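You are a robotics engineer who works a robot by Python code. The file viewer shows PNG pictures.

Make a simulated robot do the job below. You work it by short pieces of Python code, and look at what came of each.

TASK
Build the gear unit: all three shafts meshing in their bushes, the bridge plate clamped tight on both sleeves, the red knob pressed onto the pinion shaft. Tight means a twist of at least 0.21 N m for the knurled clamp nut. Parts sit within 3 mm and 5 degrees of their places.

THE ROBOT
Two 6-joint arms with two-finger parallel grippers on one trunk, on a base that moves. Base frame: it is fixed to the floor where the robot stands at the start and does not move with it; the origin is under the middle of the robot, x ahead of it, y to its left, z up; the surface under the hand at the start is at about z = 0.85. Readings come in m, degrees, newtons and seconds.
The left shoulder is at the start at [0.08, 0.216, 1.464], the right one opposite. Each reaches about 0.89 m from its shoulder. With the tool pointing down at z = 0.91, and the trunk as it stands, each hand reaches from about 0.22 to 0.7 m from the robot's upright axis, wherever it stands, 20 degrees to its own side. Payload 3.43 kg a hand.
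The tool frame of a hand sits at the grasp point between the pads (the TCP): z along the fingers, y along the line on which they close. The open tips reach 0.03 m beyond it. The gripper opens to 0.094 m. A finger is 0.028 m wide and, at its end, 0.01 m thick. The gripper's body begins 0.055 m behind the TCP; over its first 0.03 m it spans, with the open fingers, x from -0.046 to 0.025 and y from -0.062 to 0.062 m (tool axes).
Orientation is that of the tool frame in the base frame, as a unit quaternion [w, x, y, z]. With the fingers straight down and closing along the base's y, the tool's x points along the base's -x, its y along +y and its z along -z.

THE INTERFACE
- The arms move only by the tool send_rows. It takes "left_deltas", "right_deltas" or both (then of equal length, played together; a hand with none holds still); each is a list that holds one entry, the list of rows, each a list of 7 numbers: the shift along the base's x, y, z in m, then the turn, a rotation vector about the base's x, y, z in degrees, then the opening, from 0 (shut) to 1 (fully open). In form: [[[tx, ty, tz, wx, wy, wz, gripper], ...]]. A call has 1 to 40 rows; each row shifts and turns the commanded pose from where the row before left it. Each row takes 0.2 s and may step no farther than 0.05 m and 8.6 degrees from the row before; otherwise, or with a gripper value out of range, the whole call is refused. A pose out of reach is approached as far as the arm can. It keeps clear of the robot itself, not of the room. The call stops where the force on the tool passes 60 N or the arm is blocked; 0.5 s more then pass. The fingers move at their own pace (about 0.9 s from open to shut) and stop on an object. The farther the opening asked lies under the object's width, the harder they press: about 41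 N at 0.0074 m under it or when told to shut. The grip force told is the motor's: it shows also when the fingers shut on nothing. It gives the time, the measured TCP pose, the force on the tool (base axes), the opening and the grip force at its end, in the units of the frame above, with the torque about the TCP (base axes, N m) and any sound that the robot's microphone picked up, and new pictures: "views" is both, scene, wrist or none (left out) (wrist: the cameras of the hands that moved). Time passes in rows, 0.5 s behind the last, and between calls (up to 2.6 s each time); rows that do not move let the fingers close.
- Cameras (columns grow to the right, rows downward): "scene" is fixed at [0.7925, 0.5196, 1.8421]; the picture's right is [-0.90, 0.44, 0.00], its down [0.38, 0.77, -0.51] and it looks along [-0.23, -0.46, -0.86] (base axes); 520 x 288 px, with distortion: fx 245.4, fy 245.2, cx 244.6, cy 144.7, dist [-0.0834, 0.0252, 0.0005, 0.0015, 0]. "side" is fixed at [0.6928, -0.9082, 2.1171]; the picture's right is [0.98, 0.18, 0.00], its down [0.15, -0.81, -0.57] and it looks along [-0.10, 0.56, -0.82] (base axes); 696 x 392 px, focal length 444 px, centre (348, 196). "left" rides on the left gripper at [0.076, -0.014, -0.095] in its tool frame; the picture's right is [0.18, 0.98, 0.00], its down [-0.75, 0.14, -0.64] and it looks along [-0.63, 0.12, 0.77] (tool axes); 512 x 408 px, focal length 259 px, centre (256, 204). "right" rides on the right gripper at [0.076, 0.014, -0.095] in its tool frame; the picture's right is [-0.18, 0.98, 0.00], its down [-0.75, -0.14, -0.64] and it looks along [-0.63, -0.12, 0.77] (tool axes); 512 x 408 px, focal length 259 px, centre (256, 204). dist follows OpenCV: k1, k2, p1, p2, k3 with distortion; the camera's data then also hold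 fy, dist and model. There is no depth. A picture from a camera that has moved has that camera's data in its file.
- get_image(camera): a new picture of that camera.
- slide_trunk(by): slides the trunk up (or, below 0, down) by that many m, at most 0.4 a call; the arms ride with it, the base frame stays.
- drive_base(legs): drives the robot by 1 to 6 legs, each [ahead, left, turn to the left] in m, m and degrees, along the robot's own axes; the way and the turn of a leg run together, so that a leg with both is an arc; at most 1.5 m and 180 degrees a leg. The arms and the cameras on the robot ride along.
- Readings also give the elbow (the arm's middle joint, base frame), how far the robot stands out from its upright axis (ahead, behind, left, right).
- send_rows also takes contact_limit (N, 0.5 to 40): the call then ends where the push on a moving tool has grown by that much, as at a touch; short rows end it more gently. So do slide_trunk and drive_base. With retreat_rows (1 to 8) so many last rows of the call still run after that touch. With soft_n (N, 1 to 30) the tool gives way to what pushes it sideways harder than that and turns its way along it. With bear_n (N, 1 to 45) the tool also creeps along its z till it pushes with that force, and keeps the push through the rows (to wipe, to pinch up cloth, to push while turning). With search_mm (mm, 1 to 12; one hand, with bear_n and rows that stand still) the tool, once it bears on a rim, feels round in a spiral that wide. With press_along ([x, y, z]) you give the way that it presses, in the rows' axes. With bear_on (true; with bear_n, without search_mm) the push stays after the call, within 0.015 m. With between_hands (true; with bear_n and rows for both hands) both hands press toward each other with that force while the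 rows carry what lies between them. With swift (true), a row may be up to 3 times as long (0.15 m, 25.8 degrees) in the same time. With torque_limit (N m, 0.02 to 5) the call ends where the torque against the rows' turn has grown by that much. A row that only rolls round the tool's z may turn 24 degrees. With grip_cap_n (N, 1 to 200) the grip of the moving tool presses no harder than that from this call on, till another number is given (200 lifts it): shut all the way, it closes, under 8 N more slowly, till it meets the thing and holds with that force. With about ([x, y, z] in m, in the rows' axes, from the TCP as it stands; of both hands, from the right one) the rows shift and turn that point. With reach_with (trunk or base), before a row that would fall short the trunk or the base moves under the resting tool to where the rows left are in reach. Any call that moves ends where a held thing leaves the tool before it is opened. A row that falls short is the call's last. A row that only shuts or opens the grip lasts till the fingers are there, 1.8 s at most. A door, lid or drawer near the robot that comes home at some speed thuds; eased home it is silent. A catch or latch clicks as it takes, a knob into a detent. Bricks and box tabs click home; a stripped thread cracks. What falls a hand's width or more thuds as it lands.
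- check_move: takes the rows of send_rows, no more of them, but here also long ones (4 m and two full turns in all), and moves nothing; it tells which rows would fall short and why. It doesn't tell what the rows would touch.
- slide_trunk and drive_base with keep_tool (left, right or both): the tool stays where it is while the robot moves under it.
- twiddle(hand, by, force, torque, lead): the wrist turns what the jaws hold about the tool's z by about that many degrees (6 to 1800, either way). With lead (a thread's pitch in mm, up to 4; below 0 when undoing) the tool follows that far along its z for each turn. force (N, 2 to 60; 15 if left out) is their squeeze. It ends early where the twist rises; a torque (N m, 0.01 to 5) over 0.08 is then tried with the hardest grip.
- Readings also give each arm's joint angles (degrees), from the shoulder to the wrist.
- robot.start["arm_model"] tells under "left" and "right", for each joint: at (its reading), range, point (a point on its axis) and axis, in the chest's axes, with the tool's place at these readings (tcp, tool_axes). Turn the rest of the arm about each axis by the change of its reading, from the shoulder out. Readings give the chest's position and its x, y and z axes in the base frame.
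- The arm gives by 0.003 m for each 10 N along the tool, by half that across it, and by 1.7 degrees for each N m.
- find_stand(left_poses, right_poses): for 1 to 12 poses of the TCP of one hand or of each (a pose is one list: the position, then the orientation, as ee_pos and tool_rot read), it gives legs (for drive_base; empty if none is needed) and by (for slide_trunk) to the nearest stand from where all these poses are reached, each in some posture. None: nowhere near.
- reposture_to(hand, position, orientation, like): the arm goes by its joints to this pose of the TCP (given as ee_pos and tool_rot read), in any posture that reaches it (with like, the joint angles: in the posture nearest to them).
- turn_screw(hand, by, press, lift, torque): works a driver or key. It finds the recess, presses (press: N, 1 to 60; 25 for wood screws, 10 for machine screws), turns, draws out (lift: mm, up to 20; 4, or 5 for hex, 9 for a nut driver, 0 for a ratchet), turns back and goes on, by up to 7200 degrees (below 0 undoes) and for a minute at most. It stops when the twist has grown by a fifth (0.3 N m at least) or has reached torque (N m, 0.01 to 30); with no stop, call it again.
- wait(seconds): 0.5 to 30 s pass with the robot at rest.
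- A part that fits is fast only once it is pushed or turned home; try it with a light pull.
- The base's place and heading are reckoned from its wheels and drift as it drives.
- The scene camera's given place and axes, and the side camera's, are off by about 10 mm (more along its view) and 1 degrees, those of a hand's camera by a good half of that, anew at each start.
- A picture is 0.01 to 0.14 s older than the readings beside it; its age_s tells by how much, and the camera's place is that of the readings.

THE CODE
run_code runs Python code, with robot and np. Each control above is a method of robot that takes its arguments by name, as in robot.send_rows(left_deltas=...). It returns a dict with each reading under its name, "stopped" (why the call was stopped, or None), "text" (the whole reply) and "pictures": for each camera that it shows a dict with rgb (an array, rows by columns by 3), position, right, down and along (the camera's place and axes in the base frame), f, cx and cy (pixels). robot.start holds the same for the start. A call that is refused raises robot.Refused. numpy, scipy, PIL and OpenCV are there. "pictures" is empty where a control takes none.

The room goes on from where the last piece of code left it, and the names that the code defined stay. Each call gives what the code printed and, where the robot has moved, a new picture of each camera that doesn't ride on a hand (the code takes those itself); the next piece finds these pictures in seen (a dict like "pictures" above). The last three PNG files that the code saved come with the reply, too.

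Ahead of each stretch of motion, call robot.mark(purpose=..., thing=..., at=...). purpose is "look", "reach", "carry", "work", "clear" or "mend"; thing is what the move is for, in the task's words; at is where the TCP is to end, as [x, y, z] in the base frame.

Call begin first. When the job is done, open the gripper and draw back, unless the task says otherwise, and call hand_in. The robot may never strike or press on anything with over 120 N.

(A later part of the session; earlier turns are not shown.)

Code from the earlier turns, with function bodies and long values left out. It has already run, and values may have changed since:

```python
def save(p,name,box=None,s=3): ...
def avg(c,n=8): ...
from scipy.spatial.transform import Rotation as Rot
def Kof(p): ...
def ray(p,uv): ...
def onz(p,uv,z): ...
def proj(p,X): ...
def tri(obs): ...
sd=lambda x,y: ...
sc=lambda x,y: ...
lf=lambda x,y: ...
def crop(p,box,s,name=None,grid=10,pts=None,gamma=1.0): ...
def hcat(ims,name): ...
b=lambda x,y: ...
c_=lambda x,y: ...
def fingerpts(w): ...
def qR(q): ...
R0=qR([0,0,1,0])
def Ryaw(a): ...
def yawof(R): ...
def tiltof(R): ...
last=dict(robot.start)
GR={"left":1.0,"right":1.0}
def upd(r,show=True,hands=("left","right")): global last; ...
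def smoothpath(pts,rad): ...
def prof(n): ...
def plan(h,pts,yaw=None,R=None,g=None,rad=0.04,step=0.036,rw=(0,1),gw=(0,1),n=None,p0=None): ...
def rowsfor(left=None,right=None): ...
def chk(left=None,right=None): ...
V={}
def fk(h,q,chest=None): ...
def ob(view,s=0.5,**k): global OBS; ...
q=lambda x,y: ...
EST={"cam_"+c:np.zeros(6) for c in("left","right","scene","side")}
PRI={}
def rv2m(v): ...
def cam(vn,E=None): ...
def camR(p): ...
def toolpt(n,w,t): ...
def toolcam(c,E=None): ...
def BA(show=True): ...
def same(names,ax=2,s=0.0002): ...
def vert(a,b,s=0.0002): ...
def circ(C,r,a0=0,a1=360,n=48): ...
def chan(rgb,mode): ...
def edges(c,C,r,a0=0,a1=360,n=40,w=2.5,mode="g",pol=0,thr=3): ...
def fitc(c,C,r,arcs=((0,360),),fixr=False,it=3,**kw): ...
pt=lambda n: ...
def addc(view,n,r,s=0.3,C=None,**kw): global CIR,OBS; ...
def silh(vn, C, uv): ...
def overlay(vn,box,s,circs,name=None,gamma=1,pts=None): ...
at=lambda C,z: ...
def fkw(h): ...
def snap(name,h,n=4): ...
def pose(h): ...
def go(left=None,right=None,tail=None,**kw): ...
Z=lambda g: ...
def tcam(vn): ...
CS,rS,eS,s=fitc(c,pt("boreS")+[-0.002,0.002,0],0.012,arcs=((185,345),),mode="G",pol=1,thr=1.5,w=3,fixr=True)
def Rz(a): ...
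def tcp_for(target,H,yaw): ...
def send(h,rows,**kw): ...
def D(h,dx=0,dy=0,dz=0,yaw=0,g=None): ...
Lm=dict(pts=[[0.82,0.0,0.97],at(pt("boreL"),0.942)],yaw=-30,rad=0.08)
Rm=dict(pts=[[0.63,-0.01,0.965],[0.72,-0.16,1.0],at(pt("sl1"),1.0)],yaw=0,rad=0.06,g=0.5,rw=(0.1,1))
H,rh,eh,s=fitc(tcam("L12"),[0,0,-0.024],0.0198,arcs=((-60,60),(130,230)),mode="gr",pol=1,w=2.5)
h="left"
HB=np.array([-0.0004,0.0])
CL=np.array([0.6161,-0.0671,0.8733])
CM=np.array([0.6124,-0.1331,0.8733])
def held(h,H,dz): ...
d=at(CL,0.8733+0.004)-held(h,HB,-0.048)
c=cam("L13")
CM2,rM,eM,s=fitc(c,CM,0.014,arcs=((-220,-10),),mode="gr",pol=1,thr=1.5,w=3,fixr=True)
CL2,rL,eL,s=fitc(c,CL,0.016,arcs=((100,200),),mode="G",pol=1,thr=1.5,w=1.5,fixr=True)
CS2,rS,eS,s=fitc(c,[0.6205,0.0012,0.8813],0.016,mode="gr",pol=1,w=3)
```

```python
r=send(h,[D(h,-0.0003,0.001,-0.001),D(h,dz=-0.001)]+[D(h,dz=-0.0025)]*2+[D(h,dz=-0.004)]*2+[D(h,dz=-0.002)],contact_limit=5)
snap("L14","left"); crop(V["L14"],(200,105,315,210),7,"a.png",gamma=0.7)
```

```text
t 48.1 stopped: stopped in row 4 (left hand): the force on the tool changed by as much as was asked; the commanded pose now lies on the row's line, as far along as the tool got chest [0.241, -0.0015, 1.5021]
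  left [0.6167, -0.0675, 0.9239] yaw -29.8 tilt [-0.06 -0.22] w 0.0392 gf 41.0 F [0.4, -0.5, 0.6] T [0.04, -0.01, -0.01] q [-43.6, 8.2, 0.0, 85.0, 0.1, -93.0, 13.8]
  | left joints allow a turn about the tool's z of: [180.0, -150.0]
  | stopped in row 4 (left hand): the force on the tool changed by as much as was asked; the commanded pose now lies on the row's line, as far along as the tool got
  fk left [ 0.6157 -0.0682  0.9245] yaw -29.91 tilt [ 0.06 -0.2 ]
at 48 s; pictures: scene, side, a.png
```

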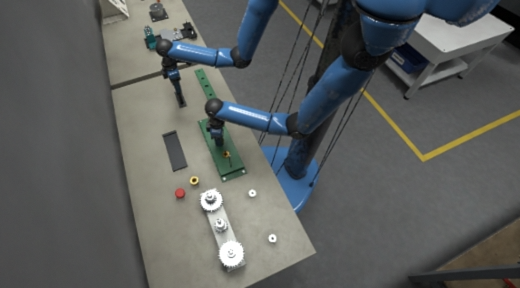

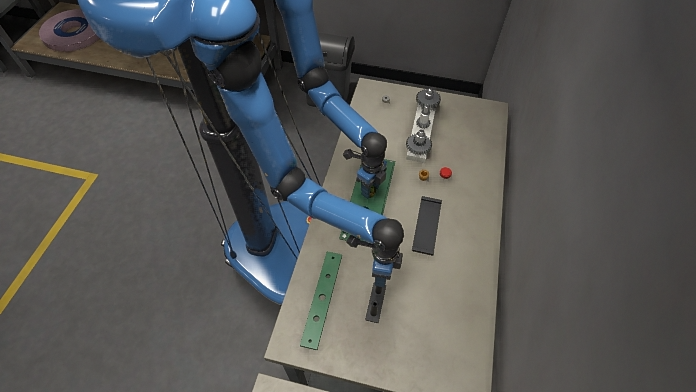

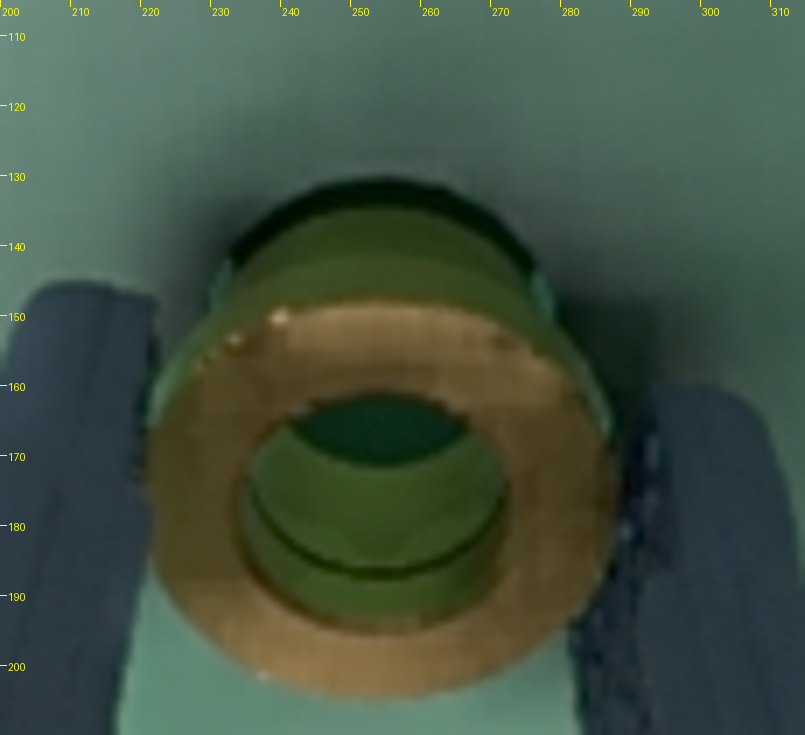

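```python
import inspect
PRI["bS"]=lambda E:(E["p_bushS"][:2]-E["p_boreS"][:2])/0.0002
EST["p_bushS"]=at(pt("boreS"),0.8813)
addc("R11","bushS",0.0158,C=[0.6196,0.0039,0.8813],arcs=((20,160),),mode="gr",pol=1,w=3)
for v in("L12","L13","L14"):
    dx=0 if v=="L12" else -0.0013
    addc(v,"bushS",0.0158,C=[0.6205+dx,0.0012,0.8813],mode="gr",pol=1,w=3)
    addc(v,"boreM",0.014,C=CM+[dx,0,0],arcs=((-240,-10),),mode="gr",pol=1,thr=1.5,w=3)
    addc(v,"boreL",0.016,C=CL+[dx,0,0],arcs=((70,235),) if v=="L12" else ((95,205),),mode="G",pol=1,thr=1.5,w=1.5)
ob("L12",0.7,topRf=q(283,585),topLf=q(1186,399),knob=q(1091,712))
addc("L12","bushA",0.0177,C=pt("bushA"),arcs=((-60,110),),mode="rb",pol=-1,w=3)
BA(["cam_l","cam_r","ep","p_bore","bushS","v_","r_"])
for v in("L12","L13","L14"):
    p,R=V[v]["fk"]; e=EST["v_"+v]; print(v,pt("boreL")-(p+e[:3]+rv2m(e[3:])@R@R0.T@np.array([HB[0],HB[1],-0.048])))
```

```text
R11 bushS [0.6196 0.0038 0.8813] dia 0.0314 17 sd 0.07 mm
L12 bushS [0.6205 0.0012 0.8813] dia 0.0319 45 sd 0.08 mm
L12 boreM [ 0.6126 -0.1331  0.8733] dia 0.0282 24 sd 0.09 mm
L12 boreL [ 0.6162 -0.0671  0.8733] dia 0.0319 16 sd 0.09 mm
L13 bushS [0.6188 0.0009 0.8813] dia 0.0317 44 sd 0.09 mm
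L13 boreM [ 0.6108 -0.1328  0.8733] dia 0.0282 28 sd 0.12 mm
L13 boreL [ 0.6148 -0.0673  0.8733] dia 0.0323 12 sd 0.08 mm
L14 bushS [0.6191 0.0003 0.8813] dia 0.0318 45 sd 0.08 mm
L14 boreM [ 0.611  -0.1338  0.8733] dia 0.0283 28 sd 0.11 mm
L14 boreL [ 0.6147 -0.0679  0.8733] dia 0.0320 12 sd 0.08 mm
L12 bushA [0.7942 0.054  0.8728] dia 0.0337 21 sd 0.23 mm
cost 90.0 n 870 outliers [('L0', 'bushC', array([-0.8,  1.1])), ('L12', 'knob', array([-0.1,  2.2])), ('si0', 'shP', array([0. , 1.4])), ('L0', 'f0', array([ 0.4, -1.4])), ('R0', 'f1', array([ 0.2, -1. ]))]
cam_left [ 0.0072  0.0005 -0.0033 -0.0025 -0.0032 -0.0049] sd mm [0.3 0.2 0.7 2.  1.3 1.1]
cam_right [-0.001   0.0014  0.0004 -0.0037 -0.0117  0.0031] sd mm [0.3 0.2 0.7 2.  1.4 1.1]
ep [ 0.0022 -0.0007 -0.0027] sd mm [0.5 0.8 1.3]
p_boreS [0.6197 0.0024 0.8732] sd mm [0.3 0.4 0.8]
p_boreL [ 0.6154 -0.0665  0.8731] sd mm [0.3 0.3 0.8]
p_boreM [ 0.6115 -0.1325  0.8732] sd mm [0.3 0.4 0.8]
v_L0 [-0.0002  0.      0.0002 -0.0006 -0.0009 -0.0004] sd mm [0.4 0.4 0.4 1.  1.2 0.9]
v_L1 [ 0.0001 -0.      0.0002 -0.0001 -0.      0.0002] sd mm [0.4 0.4 0.4 0.9 0.9 0.9]
v_R0 [ 0.0001 -0.0003 -0.     -0.0001 -0.     -0.0001] sd mm [0.4 0.4 0.4 1.  1.  1. ]
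v_R1 [ 0.0001  0.0003 -0.     -0.0001 -0.0003 -0.0001] sd mm [0.4 0.4 0.4 0.9 0.9 0.9]
r_boreM [0.0141] sd mm [0.1]
r_boreL [0.0161] sd mm [0.1]
r_boreS [0.0121] sd mm [0.1]
v_L2 [ 0.     -0.0001 -0.0001 -0.     -0.     -0.0001] sd mm [0.4 0.4 0.5 1.  1.  1. ]
v_R2 [-0.0001  0.0002 -0.0002  0.0001  0.0001  0.0002] sd mm [0.4 0.4 0.5 1.  1.  1. ]
r_bushB [0.0197] sd mm [0.1]
r_bushC [0.0156] sd mm [0.1]
r_bushA [0.0173] sd mm [0.2]
r_bushC2 [0.0157] sd mm [0.1]
v_L3 [-0.      0.0002 -0.0001 -0.      0.     -0.    ] sd mm [0.4 0.4 0.5 1.  1.  1. ]
v_R3 [-0.0003  0.     -0.0001  0.      0.     -0.0001] sd mm [0.5 0.4 0.5 1.  1.  1. ]
v_R7 [-0.0001 -0.0011 -0.     -0.0001 -0.0001 -0.0007] sd mm [0.3 0.4 0.4 1.  0.9 1. ]
v_R8 [ 0.     -0.0011 -0.     -0.0001 -0.      0.    ] sd mm [0.3 0.4 0.5 1.  1.  1. ]
p_bushS [0.6198 0.0021 0.8809] sd mm [0.3 0.4 0.9]
r_bushS [0.016] sd mm [0.1]
v_L12 [-0.0008  0.0005 -0.0001  0.0002  0.0006  0.0001] sd mm [0.3 0.4 0.3 0.9 1.  0.8]
v_L13 [ 0.0005  0.0007  0.0005  0.0002 -0.      0.    ] sd mm [0.3 0.4 0.3 0.9 1.  0.9]
v_L14 [ 0.0006  0.0013  0.0001  0.0002 -0.      0.0004] sd mm [0.3 0.4 0.3 0.9 1.  0.9]
v_R11 [ 0.0001 -0.0012 -0.0003 -0.0002 -0.     -0.    ] sd mm [0.3 0.5 0.5 1.  1.  1. ]
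L12 [ 0.0024 -0.002  -0.0225]
L13 [-0.0003  0.0011 -0.0037]
L14 [-0.0005  0.0003 -0.0035]
at 48 s; pictures: none, as the robot has not moved
```

```python
r=send(h,[D(h,-0.0005,0.0003)]+[D(h)]*7,bear_n=6)
snap("L15","left"); crop(V["L15"],(200,105,315,210),7,"a.png",gamma=0.7)
```

```text
t 49.9 stopped: None chest [0.2404, -0.0014, 1.5021]
  left [0.6168, -0.0674, 0.9236] yaw -29.8 tilt [ 0.3 -0.2] w 0.0392 gf 40.8 F [0.7, 1.5, 3.5] T [0.04, -0.1, 0.02] q [-43.7, 8.0, 0.0, 85.1, -0.1, -92.8, 13.9]
  | left joints allow a turn about the tool's z of: [180.0, -150.0]
  fk left [ 0.6147 -0.0676  0.9239] yaw -29.90 tilt [ 0.3  -0.14]
at 50 s; pictures: scene, side, a.png
```

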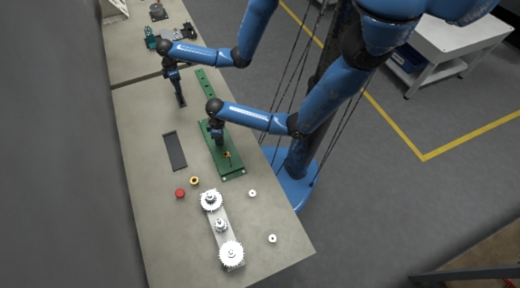

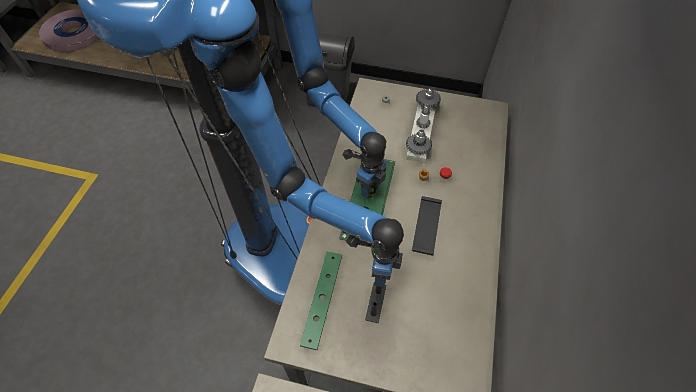

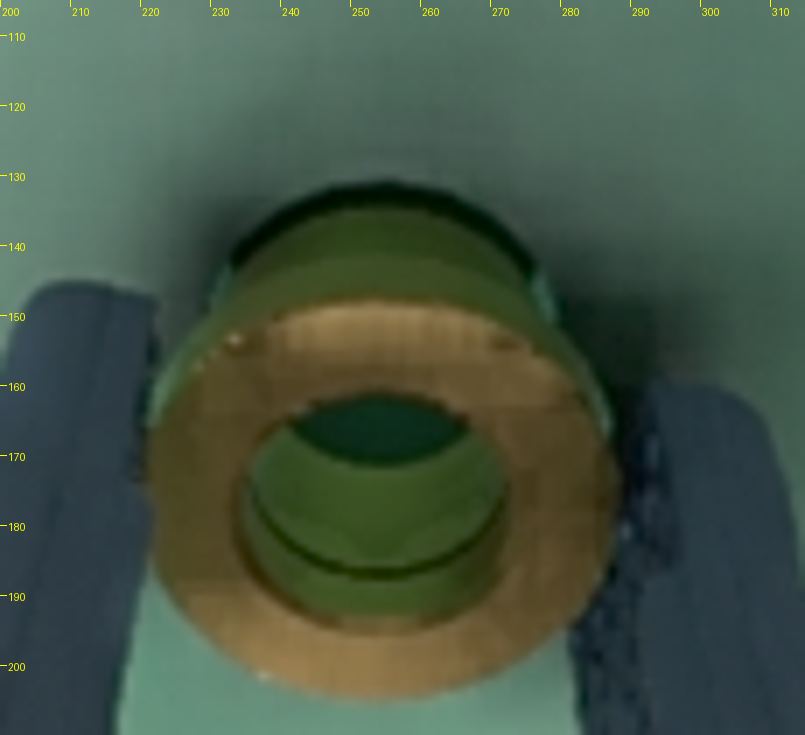

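```python
r=send(h,[D(h,-0.00065,0.00035)]*2+[D(h)]*7,bear_n=4)
snap("L16","left"); crop(V["L16"],(200,105,315,210),7,"a.png",gamma=0.7)
```

```text
t 52.1 stopped: None chest [0.2408, -0.0016, 1.5021]
  left [0.6152, -0.0664, 0.913] yaw -29.8 tilt [ 0.13 -0.39] w 0.0392 gf 40.4 F [0.4, -0.8, -0.7] T [-0.01, -0.02, -0.03] q [-43.7, 7.9, 0.0, 83.2, 0.1, -90.9, 13.9]
  | left joints allow a turn about the tool's z of: [180.0, -150.0]
  fk left [ 0.6131 -0.0669  0.9125] yaw -29.91 tilt [ 0.07 -0.2 ]
at 52 s; pictures: scene, side, a.png
```

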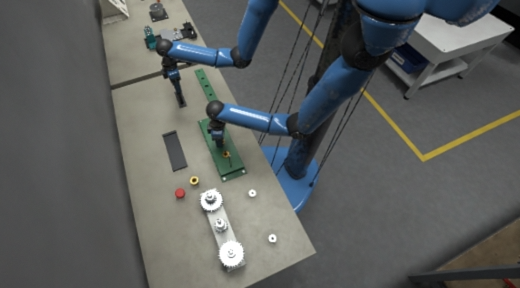

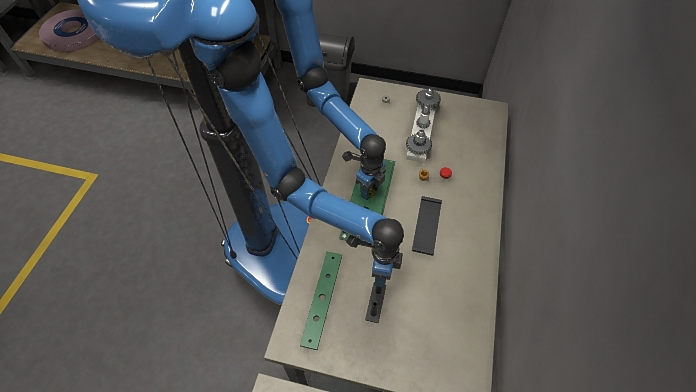

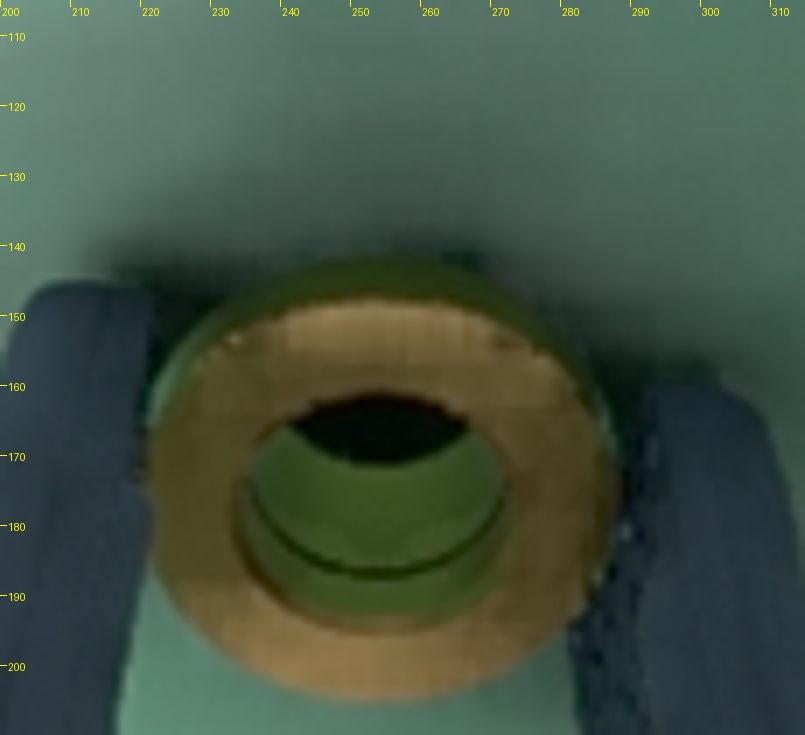

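```python
r=send(h,[D(h,dz=-0.003),D(h,dz=-0.0025)],contact_limit=6)
if pose(h)[0][2]<0.9105:
    robot.mark(purpose="clear",thing="large bush",at=list(at(CL,0.94)))
    r=send(h,[D(h,g=0.6),D(h,dz=0.012,g=0.6),D(h,dz=0.018,g=0.6)])
    snap("L17","left")
    A=pt("bushA"); robot.mark(purpose="reach",thing="medium bush",at=list(at(A,0.899)))
    go(left=dict(pts=[[0.70,-0.02,0.96],at(A,0.95),at(A,0.928)],yaw=-30,g=0.6,rad=0.04),tail=dict(left=[Z(0.6)]))
    snap("L18","left")
    A2,r_,e,s=fitc(cam("L18"),A,0.0178,arcs=((-145,85),),mode="rb",pol=-1,w=4); print(A,A2,2*r_,s,len(e))
    hcat([overlay("L17",(190,90,400,200),4,[(at(CL,0.881),0.02),(CL,0.02)],gamma=0.7),crop(V["L18"],(180,90,330,220),4,pts=e)],"a.png")
```

```text
t 52.8 stopped: None chest [0.2407, -0.0015, 1.5021]
  left [0.6143, -0.0668, 0.9063] yaw -29.9 tilt [ 0.05 -0.25] w 0.0392 gf 41.2 F [-0.3, -0.5, -1.6] T [0.01, 0.01, -0.02] q [-43.6, 8.1, 0.0, 82.0, 0.1, -89.9, 13.9]
  | left joints allow a turn about the tool's z of: [180.0, -150.0]
  fk left [ 0.6139 -0.0668  0.9072] yaw -29.81 tilt [ 0.07 -0.2 ]
t 54.3 stopped: None chest [0.2405, -0.0015, 1.5021]
  left [0.6134, -0.0675, 0.9368] yaw -29.9 tilt [ 0.05 -0.25] w 0.056 gf 0.1 F [0.3, -0.3, 0.8] T [0.01, -0.01, 0.0] q [-43.8, 7.8, 0.0, 87.7, 0.1, -95.3, 14.1]
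  | left joints allow a turn about the tool's z of: [180.0, -150.0]
  fk left [ 0.613  -0.0679  0.9369] yaw -29.82 tilt [ 0.08 -0.2 ]
t 56.4 stopped: None chest [0.2403, -0.0016, 1.5021]
  left [0.7945, 0.0556, 0.9271] yaw -30.4 tilt [0.12 0.44] w 0.056 gf 0.0 F [-1.0, -0.3, 0.4] T [0.0, -0.01, 0.01] q [-18.6, 24.4, 0.0, 62.4, -0.4, -86.9, -11.7]
  | left joints allow a turn about the tool's z of: [160.0, -180.0]
  fk left [0.7927 0.0556 0.928 ] yaw -30.43 tilt [0.05 0.42]
[0.7919 0.0546 0.8731] [0.7909 0.054  0.8731] 0.035398778701773936 0.00010083714985524869 26
at 56 s; pictures: scene, side, a.png
```

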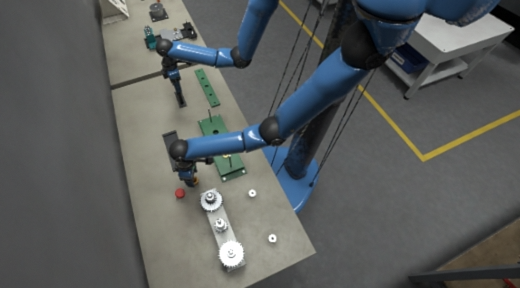

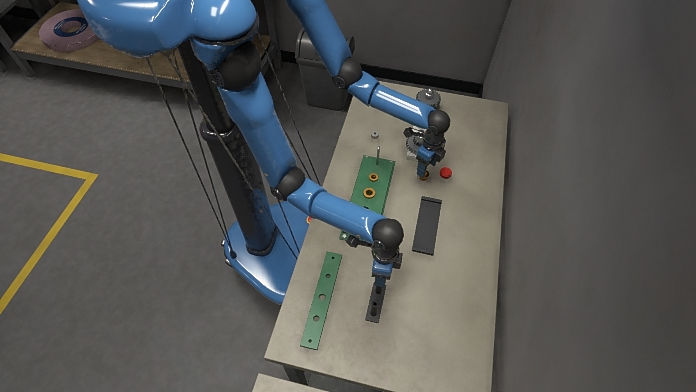

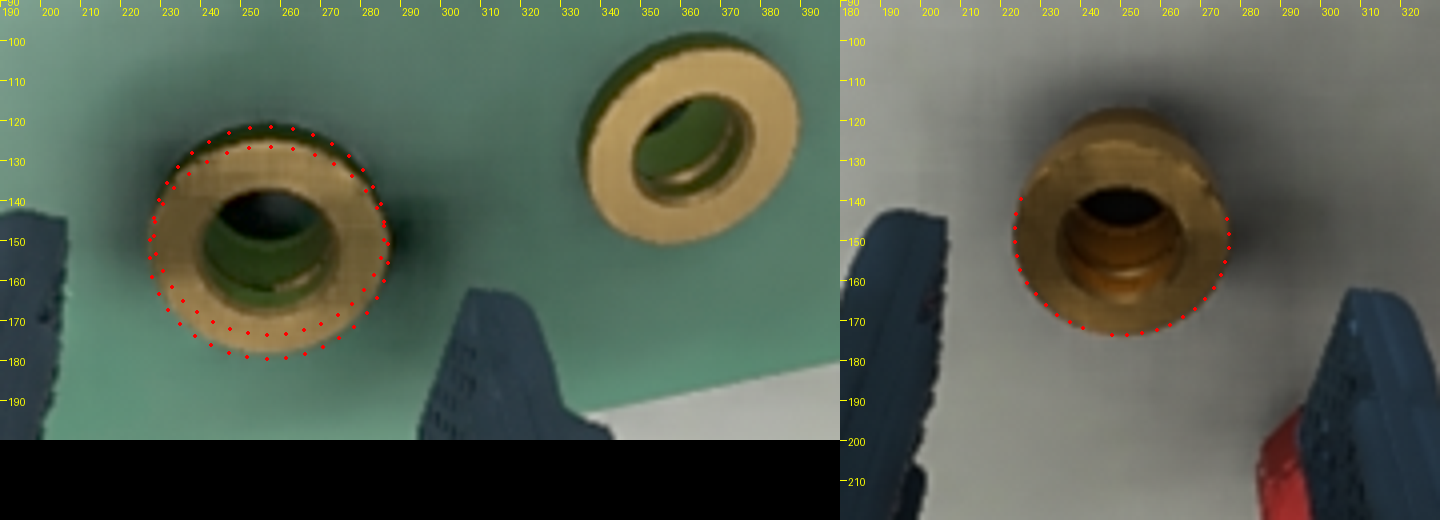

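```python
CMD={"left":Rot.from_rotvec([0.2,0,0.2],degrees=True).inv().as_matrix()@pose("left")[1],"right":pose("right")[1]}
CMD["left"]=(Rot.from_matrix([pose("left")[1],Ryaw(-30)]).mean()).as_matrix()
def track(a,r):
    for k,v in a.items():
        h_=k[:-7]; R=CMD[h_]
        for row in v[0]: R=Rot.from_rotvec(row[3:6],degrees=True).as_matrix()@R
        M=pose(h_)[1]; e=Rot.from_matrix(M@R.T).as_rotvec(degrees=True)
        CMD[h_]=M if np.linalg.norm(e)>1.5 else Rot.from_rotvec(0.25*e,degrees=True).as_matrix()@R
def rowsfor(left=None,right=None):
    spec={h:{"p0":(pose(h)[0],CMD[h]),**s} for h,s in(("left",left),("right",right)) if s}
    n=max(len(plan(h,**s)) for h,s in spec.items())
    return {h+"_deltas":[plan(h,**{**s,"n":n}).tolist()] for h,s in spec.items()}
def run(a,**kw):
    r=robot.send_rows(**a,**kw)
    for k,v in a.items(): GR[k[:-7]]=v[0][-1][6]
    upd(r,hands=[k[:-7] for k in a]); track(a,r)
    for k in a: p,R=pose(k[:-7]); print("  fk",k[:-7],p,"yaw %.2f"%yawof(R),"tilt",np.round(tiltof(R),2))
    return r
def go(left=None,right=None,tail=None,**kw):
    a=rowsfor(left,right); c=robot.check_move(**a)["text"]
    if "every row is in reach" not in c: raise RuntimeError(c)
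    if tail:
        for k in a: a[k][0]+= [list(t) for t in tail[k[:-7]]]
    return run(a,**kw)
def send(h,rows,**kw): return run({h+"_deltas":[[list(map(float,r)) for r in rows]]},**kw)
r=go(left=dict(pts=[at(A2,0.915),at(A2,0.8985)],yaw=-30,g=0.56,step=0.014),tail=dict(left=[Z(0.56),Z(0)]))
zA=pose(h)[0][2]; snap("L19","left")
if 0.033<last["left_width"]<0.037:
    robot.mark(purpose="carry",thing="medium bush",at=list(at(CM,0.907)))
    go(left=dict(pts=[at(A2,0.945),[0.68,-0.10,0.955],[0.6115,-0.133,0.942]],yaw=-93,rad=0.05,rw=(0.1,0.85)),tail=dict(left=[Z(0)]*2))
    snap("L20","left")
    overlay("L20",(0,0,512,300),2.5,[(at(pt("boreL"),0.881),0.02),(pt("boreM"),0.014),(pt("studRbot"),0.004)],"a.png",gamma=0.8)
```

```text
t 58.1 stopped: None chest [0.2405, -0.0014, 1.5021]
  left [0.791, 0.054, 0.8993] yaw -29.9 tilt [-0.08  0.14] w 0.0352 gf 41.4 F [-0.8, 0.1, 1.5] T [-0.02, 0.01, -0.02] q [-18.8, 25.5, 0.0, 55.2, -0.1, -80.9, -11.0]
  | left joints allow a turn about the tool's z of: [160.0, -180.0]
  fk left [0.7901 0.0537 0.8983] yaw -29.92 tilt [-0.15  0.16]
t 61.4 stopped: None chest [0.2407, -0.0016, 1.5021]
  left [0.6127, -0.1325, 0.9426] yaw -93.1 tilt [-0.16  0.17] w 0.0352 gf 41.3 F [1.1, 0.7, -1.3] T [-0.01, -0.01, 0.01] q [-49.9, 15.8, 0.0, 77.9, 0.0, -94.0, -43.0]
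  | left joints allow a turn about the tool's z of: [130.0, -210.0]
  fk left [ 0.6115 -0.1327  0.9422] yaw -93.01 tilt [-0.2   0.24]
at 61 s; pictures: scene, side, a.png
```

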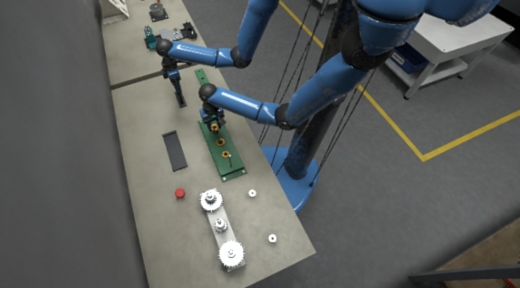

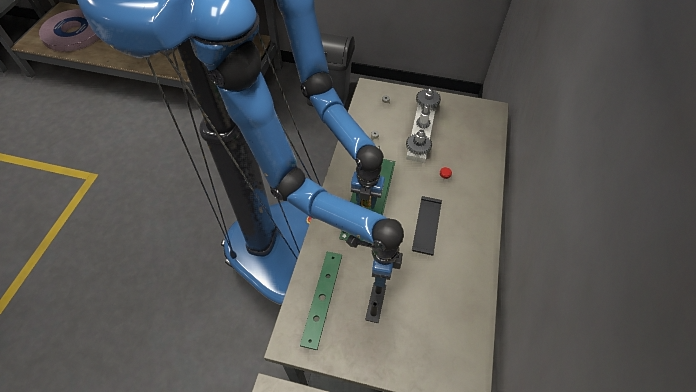

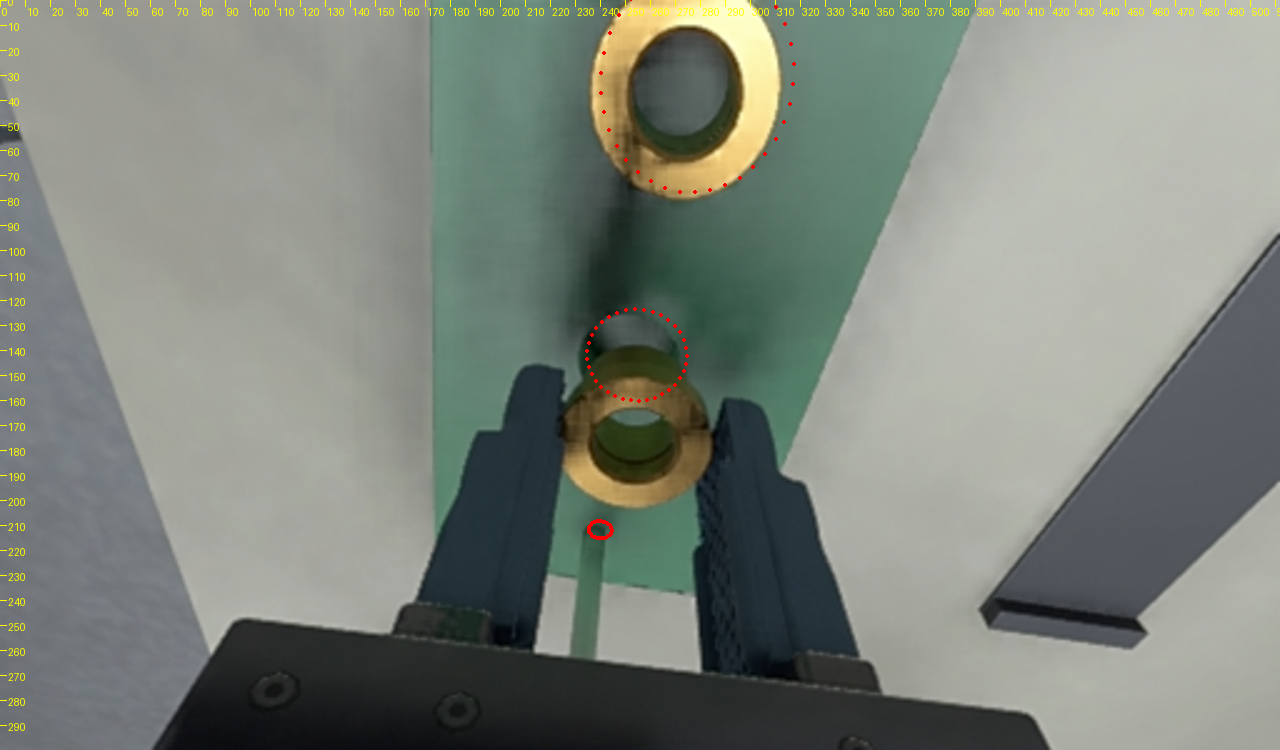

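```python
c=cam("L20")
CL3,rL,eL,s=fitc(c,[0.6133,-0.0672,0.881],0.0198,arcs=((140,400),),mode="gr",pol=1,w=3); print("L",CL3,2*rL,s,len(eL))
CM3,rM,eM,s=fitc(c,[0.6094,-0.1335,0.8733],0.014,arcs=((5,170),),mode="G",pol=0,thr=1.5,w=2,fixr=True); print("M",CM3,2*rM,s,len(eM),CM3-CL3)
for z in(-0.0245,-0.0255,-0.0265):
    H,rh,eh,s=fitc(tcam("L20"),[0,0,z],0.0178,arcs=((-60,60),(130,230)),mode="gr",pol=1,w=2.5); print("held",H,2*rh,s)
for z in(-0.0245,-0.0255,-0.0265):
    H_,rh,e_,s=fitc(tcam("L12"),[0,0,z],0.0198,arcs=((-60,60),(130,230)),mode="gr",pol=1,w=2.5); print("held before",H_,2*rh,s)
crop(V["L20"],(200,105,315,210),8,"a.png",pts=np.vstack([eM,eh,proj(tcam("L20"),circ([H[0],H[1],-0.0265-0.024],0.0137,120,240,12))]),gamma=0.7)
```

```text
L [ 0.6135 -0.0683  0.881 ] 0.039910929229398505 8.047620082868317e-05 32
M [ 0.6096 -0.1339  0.8733] 0.028 0.00017292693542310316 17 [-0.0038 -0.0656 -0.0077]
held [ 0.0002  0.0003 -0.0245] 0.03582804433039143 0.0001449717553851923
held [ 0.0009  0.0004 -0.0255] 0.036112316447483604 0.00014282174901774372
held [ 0.0016  0.0005 -0.0265] 0.036411350441643064 0.00014402675593034377
held before [-0.0001  0.0001 -0.0245] 0.039185702095360195 0.00017261361676085786
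held before [ 0.0006  0.0001 -0.0255] 0.039508755480504996 0.00018371678264164092
held before [ 0.0013  0.0003 -0.0265] 0.03979857267233111 0.00017191686637042913
at 61 s; pictures: a.png
```

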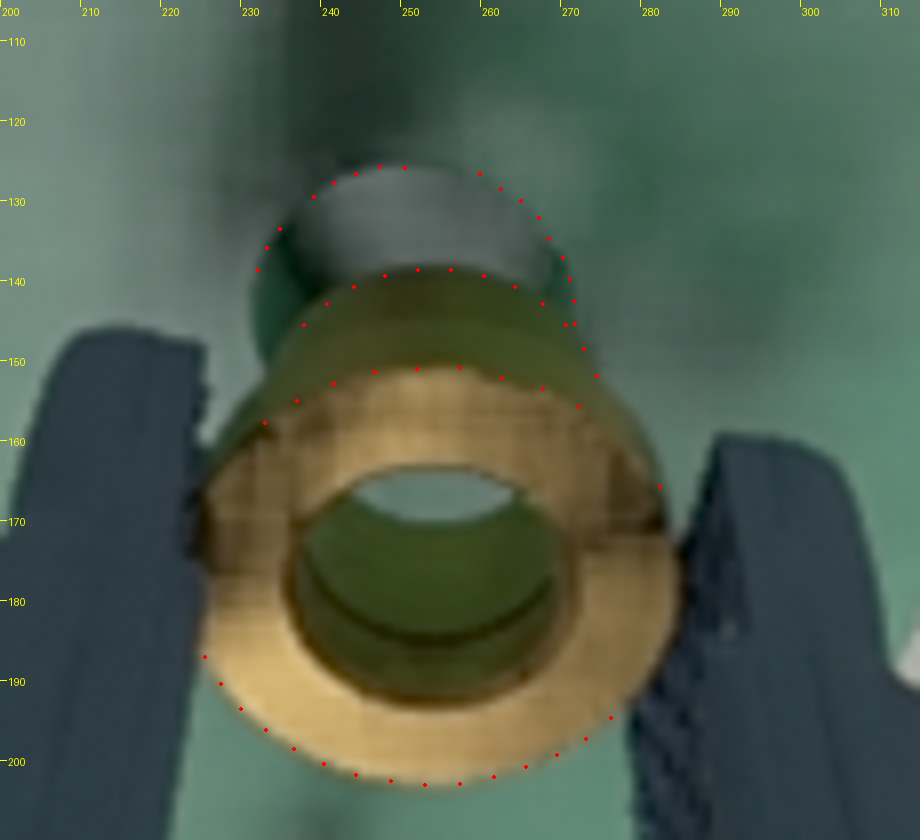

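```python
HA=np.array([0.0005,0.0002]); CM3=np.array([0.6096,-0.1341,0.8733])
d=at(CM3,0.8733+0.002)-held(h,HA,-0.049); print(d)
r=send(h,[D(h,d[0]*0.6,d[1]*0.6,d[2]*0.35),D(h,d[0]*0.4,d[1]*0.4,d[2]*0.4),D(h,0,0,d[2]*0.25),D(h)])
snap("L21","left"); c=cam("L21")
CL4,rL,eL,s=fitc(c,CL3,0.0198,arcs=((170,370),),mode="gr",pol=1,w=3); print("L",CL4,2*rL,s,len(eL))
CM4,rM,eM,s=fitc(c,CM3,0.014,arcs=((40,135),),mode="G",pol=0,thr=1.5,w=1.2,fixr=True); print("M",CM4,2*rM,s,len(eM),CM4-CL4)
print("bush bottom",held(h,HA,-0.049))
crop(V["L21"],(200,105,315,210),7,"a.png",pts=eM,gamma=0.7)
```

```text
[-0.0019 -0.0011 -0.0179]
t 62.9 stopped: None chest [0.2407, -0.0016, 1.5021]
  left [0.6096, -0.1325, 0.9245] yaw -93.1 tilt [-0.16  0.17] w 0.0352 gf 40.7 F [-0.5, 0.8, -0.3] T [0.03, 0.02, -0.01] q [-50.1, 15.8, 0.0, 74.6, 0.1, -90.7, -42.8]
  | left joints allow a turn about the tool's z of: [130.0, -210.0]
  fk left [ 0.6091 -0.1328  0.9238] yaw -93.01 tilt [-0.27  0.17]
L [ 0.6132 -0.0683  0.881 ] 0.03965049532064141 8.726437838671589e-05 24
M [ 0.609  -0.134   0.8733] 0.028 0.00014233762802367427 10 [-0.0042 -0.0657 -0.0077]
bush bottom [ 0.609  -0.1332  0.8748]
at 63 s; pictures: scene, side, a.png
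```

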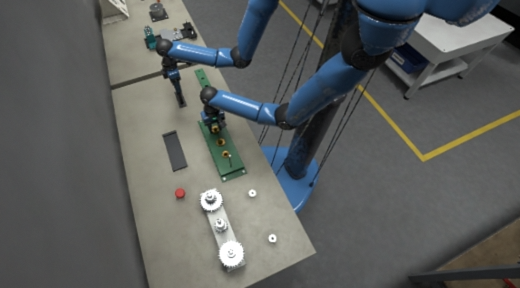

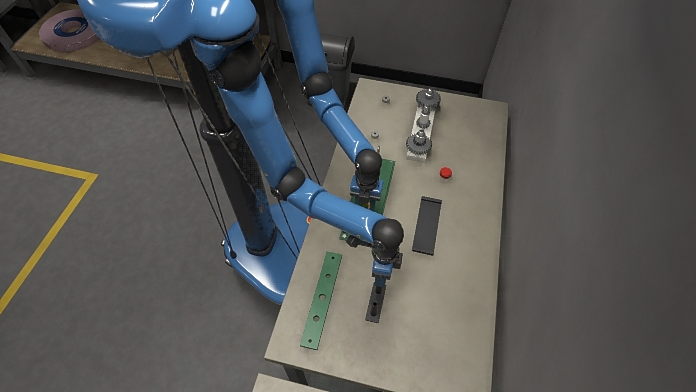

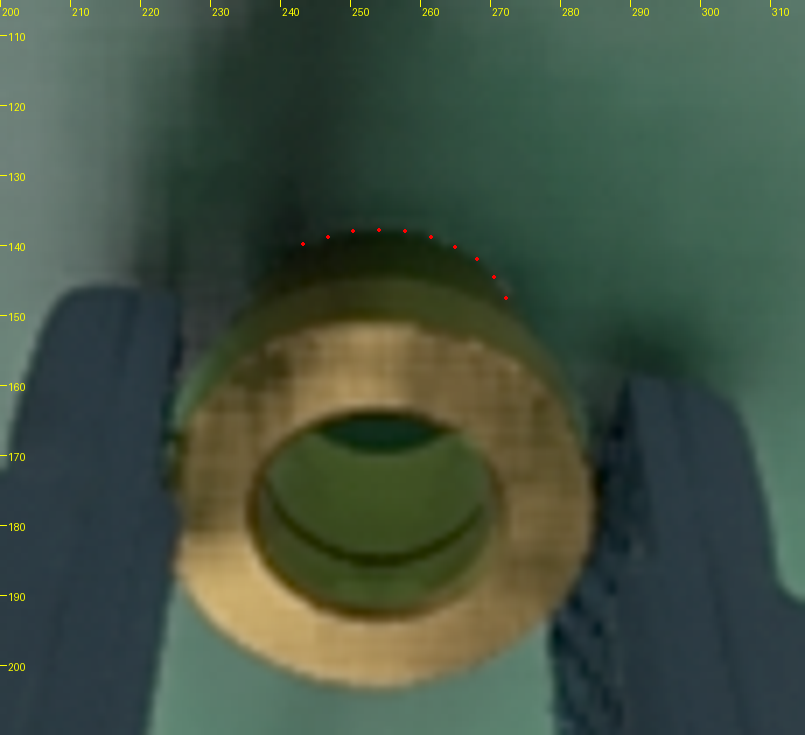

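```python
r=send(h,[D(h,0.0002,-0.0008),D(h,0,-0.0002)]+[D(h)]*6,bear_n=4)
snap("L22","left"); crop(V["L22"],(200,105,315,210),7,"a.png",gamma=0.7)
```

```text
t 64.8 stopped: None chest [0.2408, -0.0016, 1.5021]
  left [0.6105, -0.1336, 0.9117] yaw -93.1 tilt [-0.16  0.17] w 0.0352 gf 41.1 F [-0.4, -0.6, -0.9] T [0.01, 0.01, 0.03] q [-50.2, 16.3, 0.0, 71.9, 0.0, -88.4, -42.7]
  | left joints allow a turn about the tool's z of: [130.0, -210.0]
  fk left [ 0.6099 -0.1344  0.9128] yaw -93.01 tilt [-0.13  0.16]
at 65 s; pictures: scene, side, a.png
```

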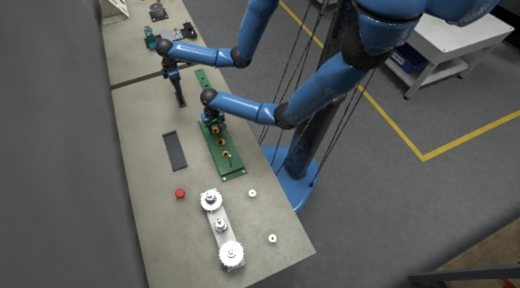

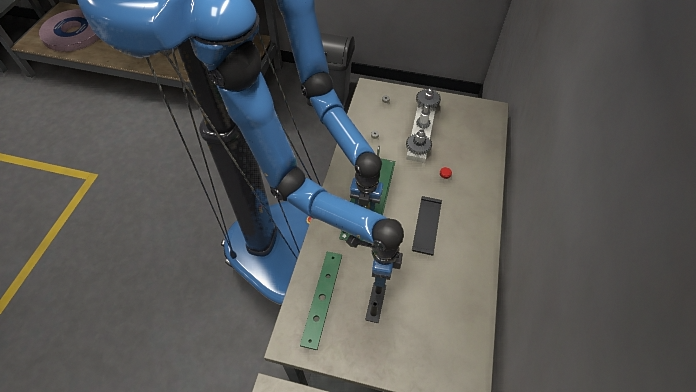

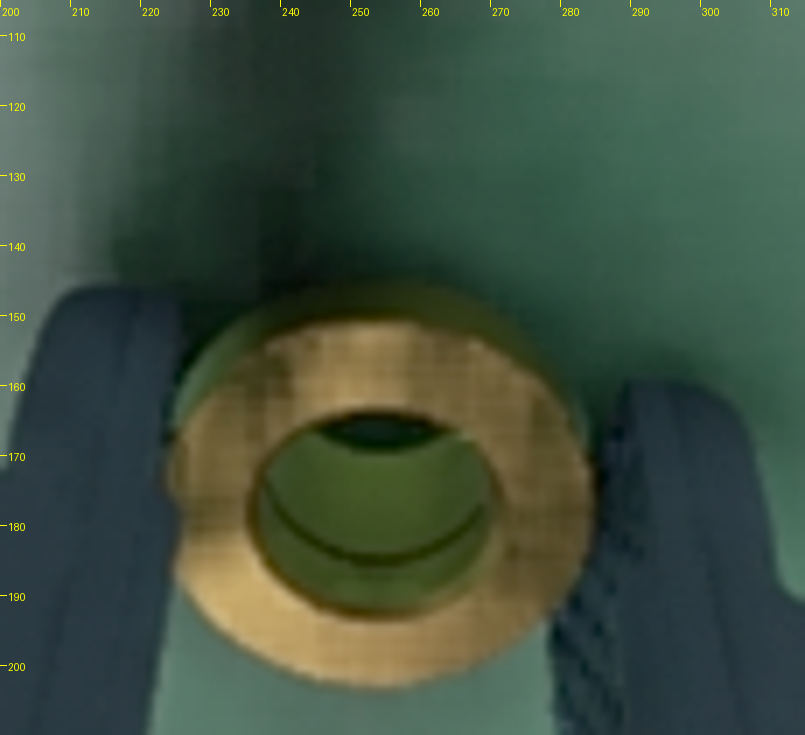

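```python
r=send(h,[D(h,dz=-0.0035),D(h,dz=-0.0025)],contact_limit=6)
if pose(h)[0][2]<0.909:
    robot.mark(purpose="clear",thing="medium bush",at=list(at(CM3,0.94)))
    r=send(h,[D(h,g=0.58),D(h,dz=0.012,g=0.58),D(h,dz=0.022,g=0.58)])
    snap("L23","left")
    A=pt("shC"); robot.mark(purpose="reach",thing="double-gear shaft",at=list(at(A,0.953)))
    go(left=dict(pts=[[0.63,-0.11,0.975],[0.73,0.02,1.005],at(A,1.0)],yaw=-15,g=0.62,rad=0.06),tail=dict(left=[Z(0.62)]))
    snap("L24","left")
    overlay("L23",(190,0,330,190),4,[(at(CM3,0.881),0.018),(CM3,0.018)],"a.png",gamma=0.7)
    overlay("L24",(100,0,512,280),3,[(A,0.008),(at(A,0.939),0.016),(at(A,0.895),0.042),(pt("shP"),0.005)],"b.png")
```

```text
t 65.5 stopped: None chest [0.2408, -0.0016, 1.5021]
  left [0.6105, -0.1336, 0.9057] yaw -93.1 tilt [-0.16  0.17] w 0.0352 gf 40.9 F [0.8, 0.4, 0.1] T [0.02, 0.0, -0.03] q [-50.2, 16.3, 0.0, 70.8, 0.0, -87.3, -42.7]
  | left joints allow a turn about the tool's z of: [130.0, -210.0]
  fk left [ 0.6093 -0.1336  0.9067] yaw -93.01 tilt [-0.13  0.17]
t 67.2 stopped: None chest [0.2407, -0.0015, 1.5021]
  left [0.6108, -0.1337, 0.9407] yaw -93.0 tilt [-0.08 -0.08] w 0.054 gf 0.0 F [0.8, 0.5, -0.7] T [0.03, -0.02, 0.0] q [-50.2, 15.7, 0.0, 77.9, 0.0, -93.6, -42.7]
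  | left joints allow a turn about the tool's z of: [130.0, -210.0]
  fk left [ 0.61   -0.1345  0.9414] yaw -93.01 tilt [-0.01  0.01]
t 70.7 stopped: None chest [0.2406, -0.0015, 1.5021]
  left [0.7613, 0.1771, 0.9983] yaw -15.1 tilt [0.24 0.08] w 0.058 gf 0.2 F [0.1, 0.1, 0.3] T [-0.01, -0.01, -0.02] q [-4.9, 14.0, 0.0, 90.4, -0.1, -104.1, -10.0]
  | left joints allow a turn about the tool's z of: [160.0, -180.0]
  fk left [0.7605 0.1758 0.9978] yaw -14.98 tilt [0.31 0.08]
at 71 s; pictures: scene, side, a.png, b.png
```

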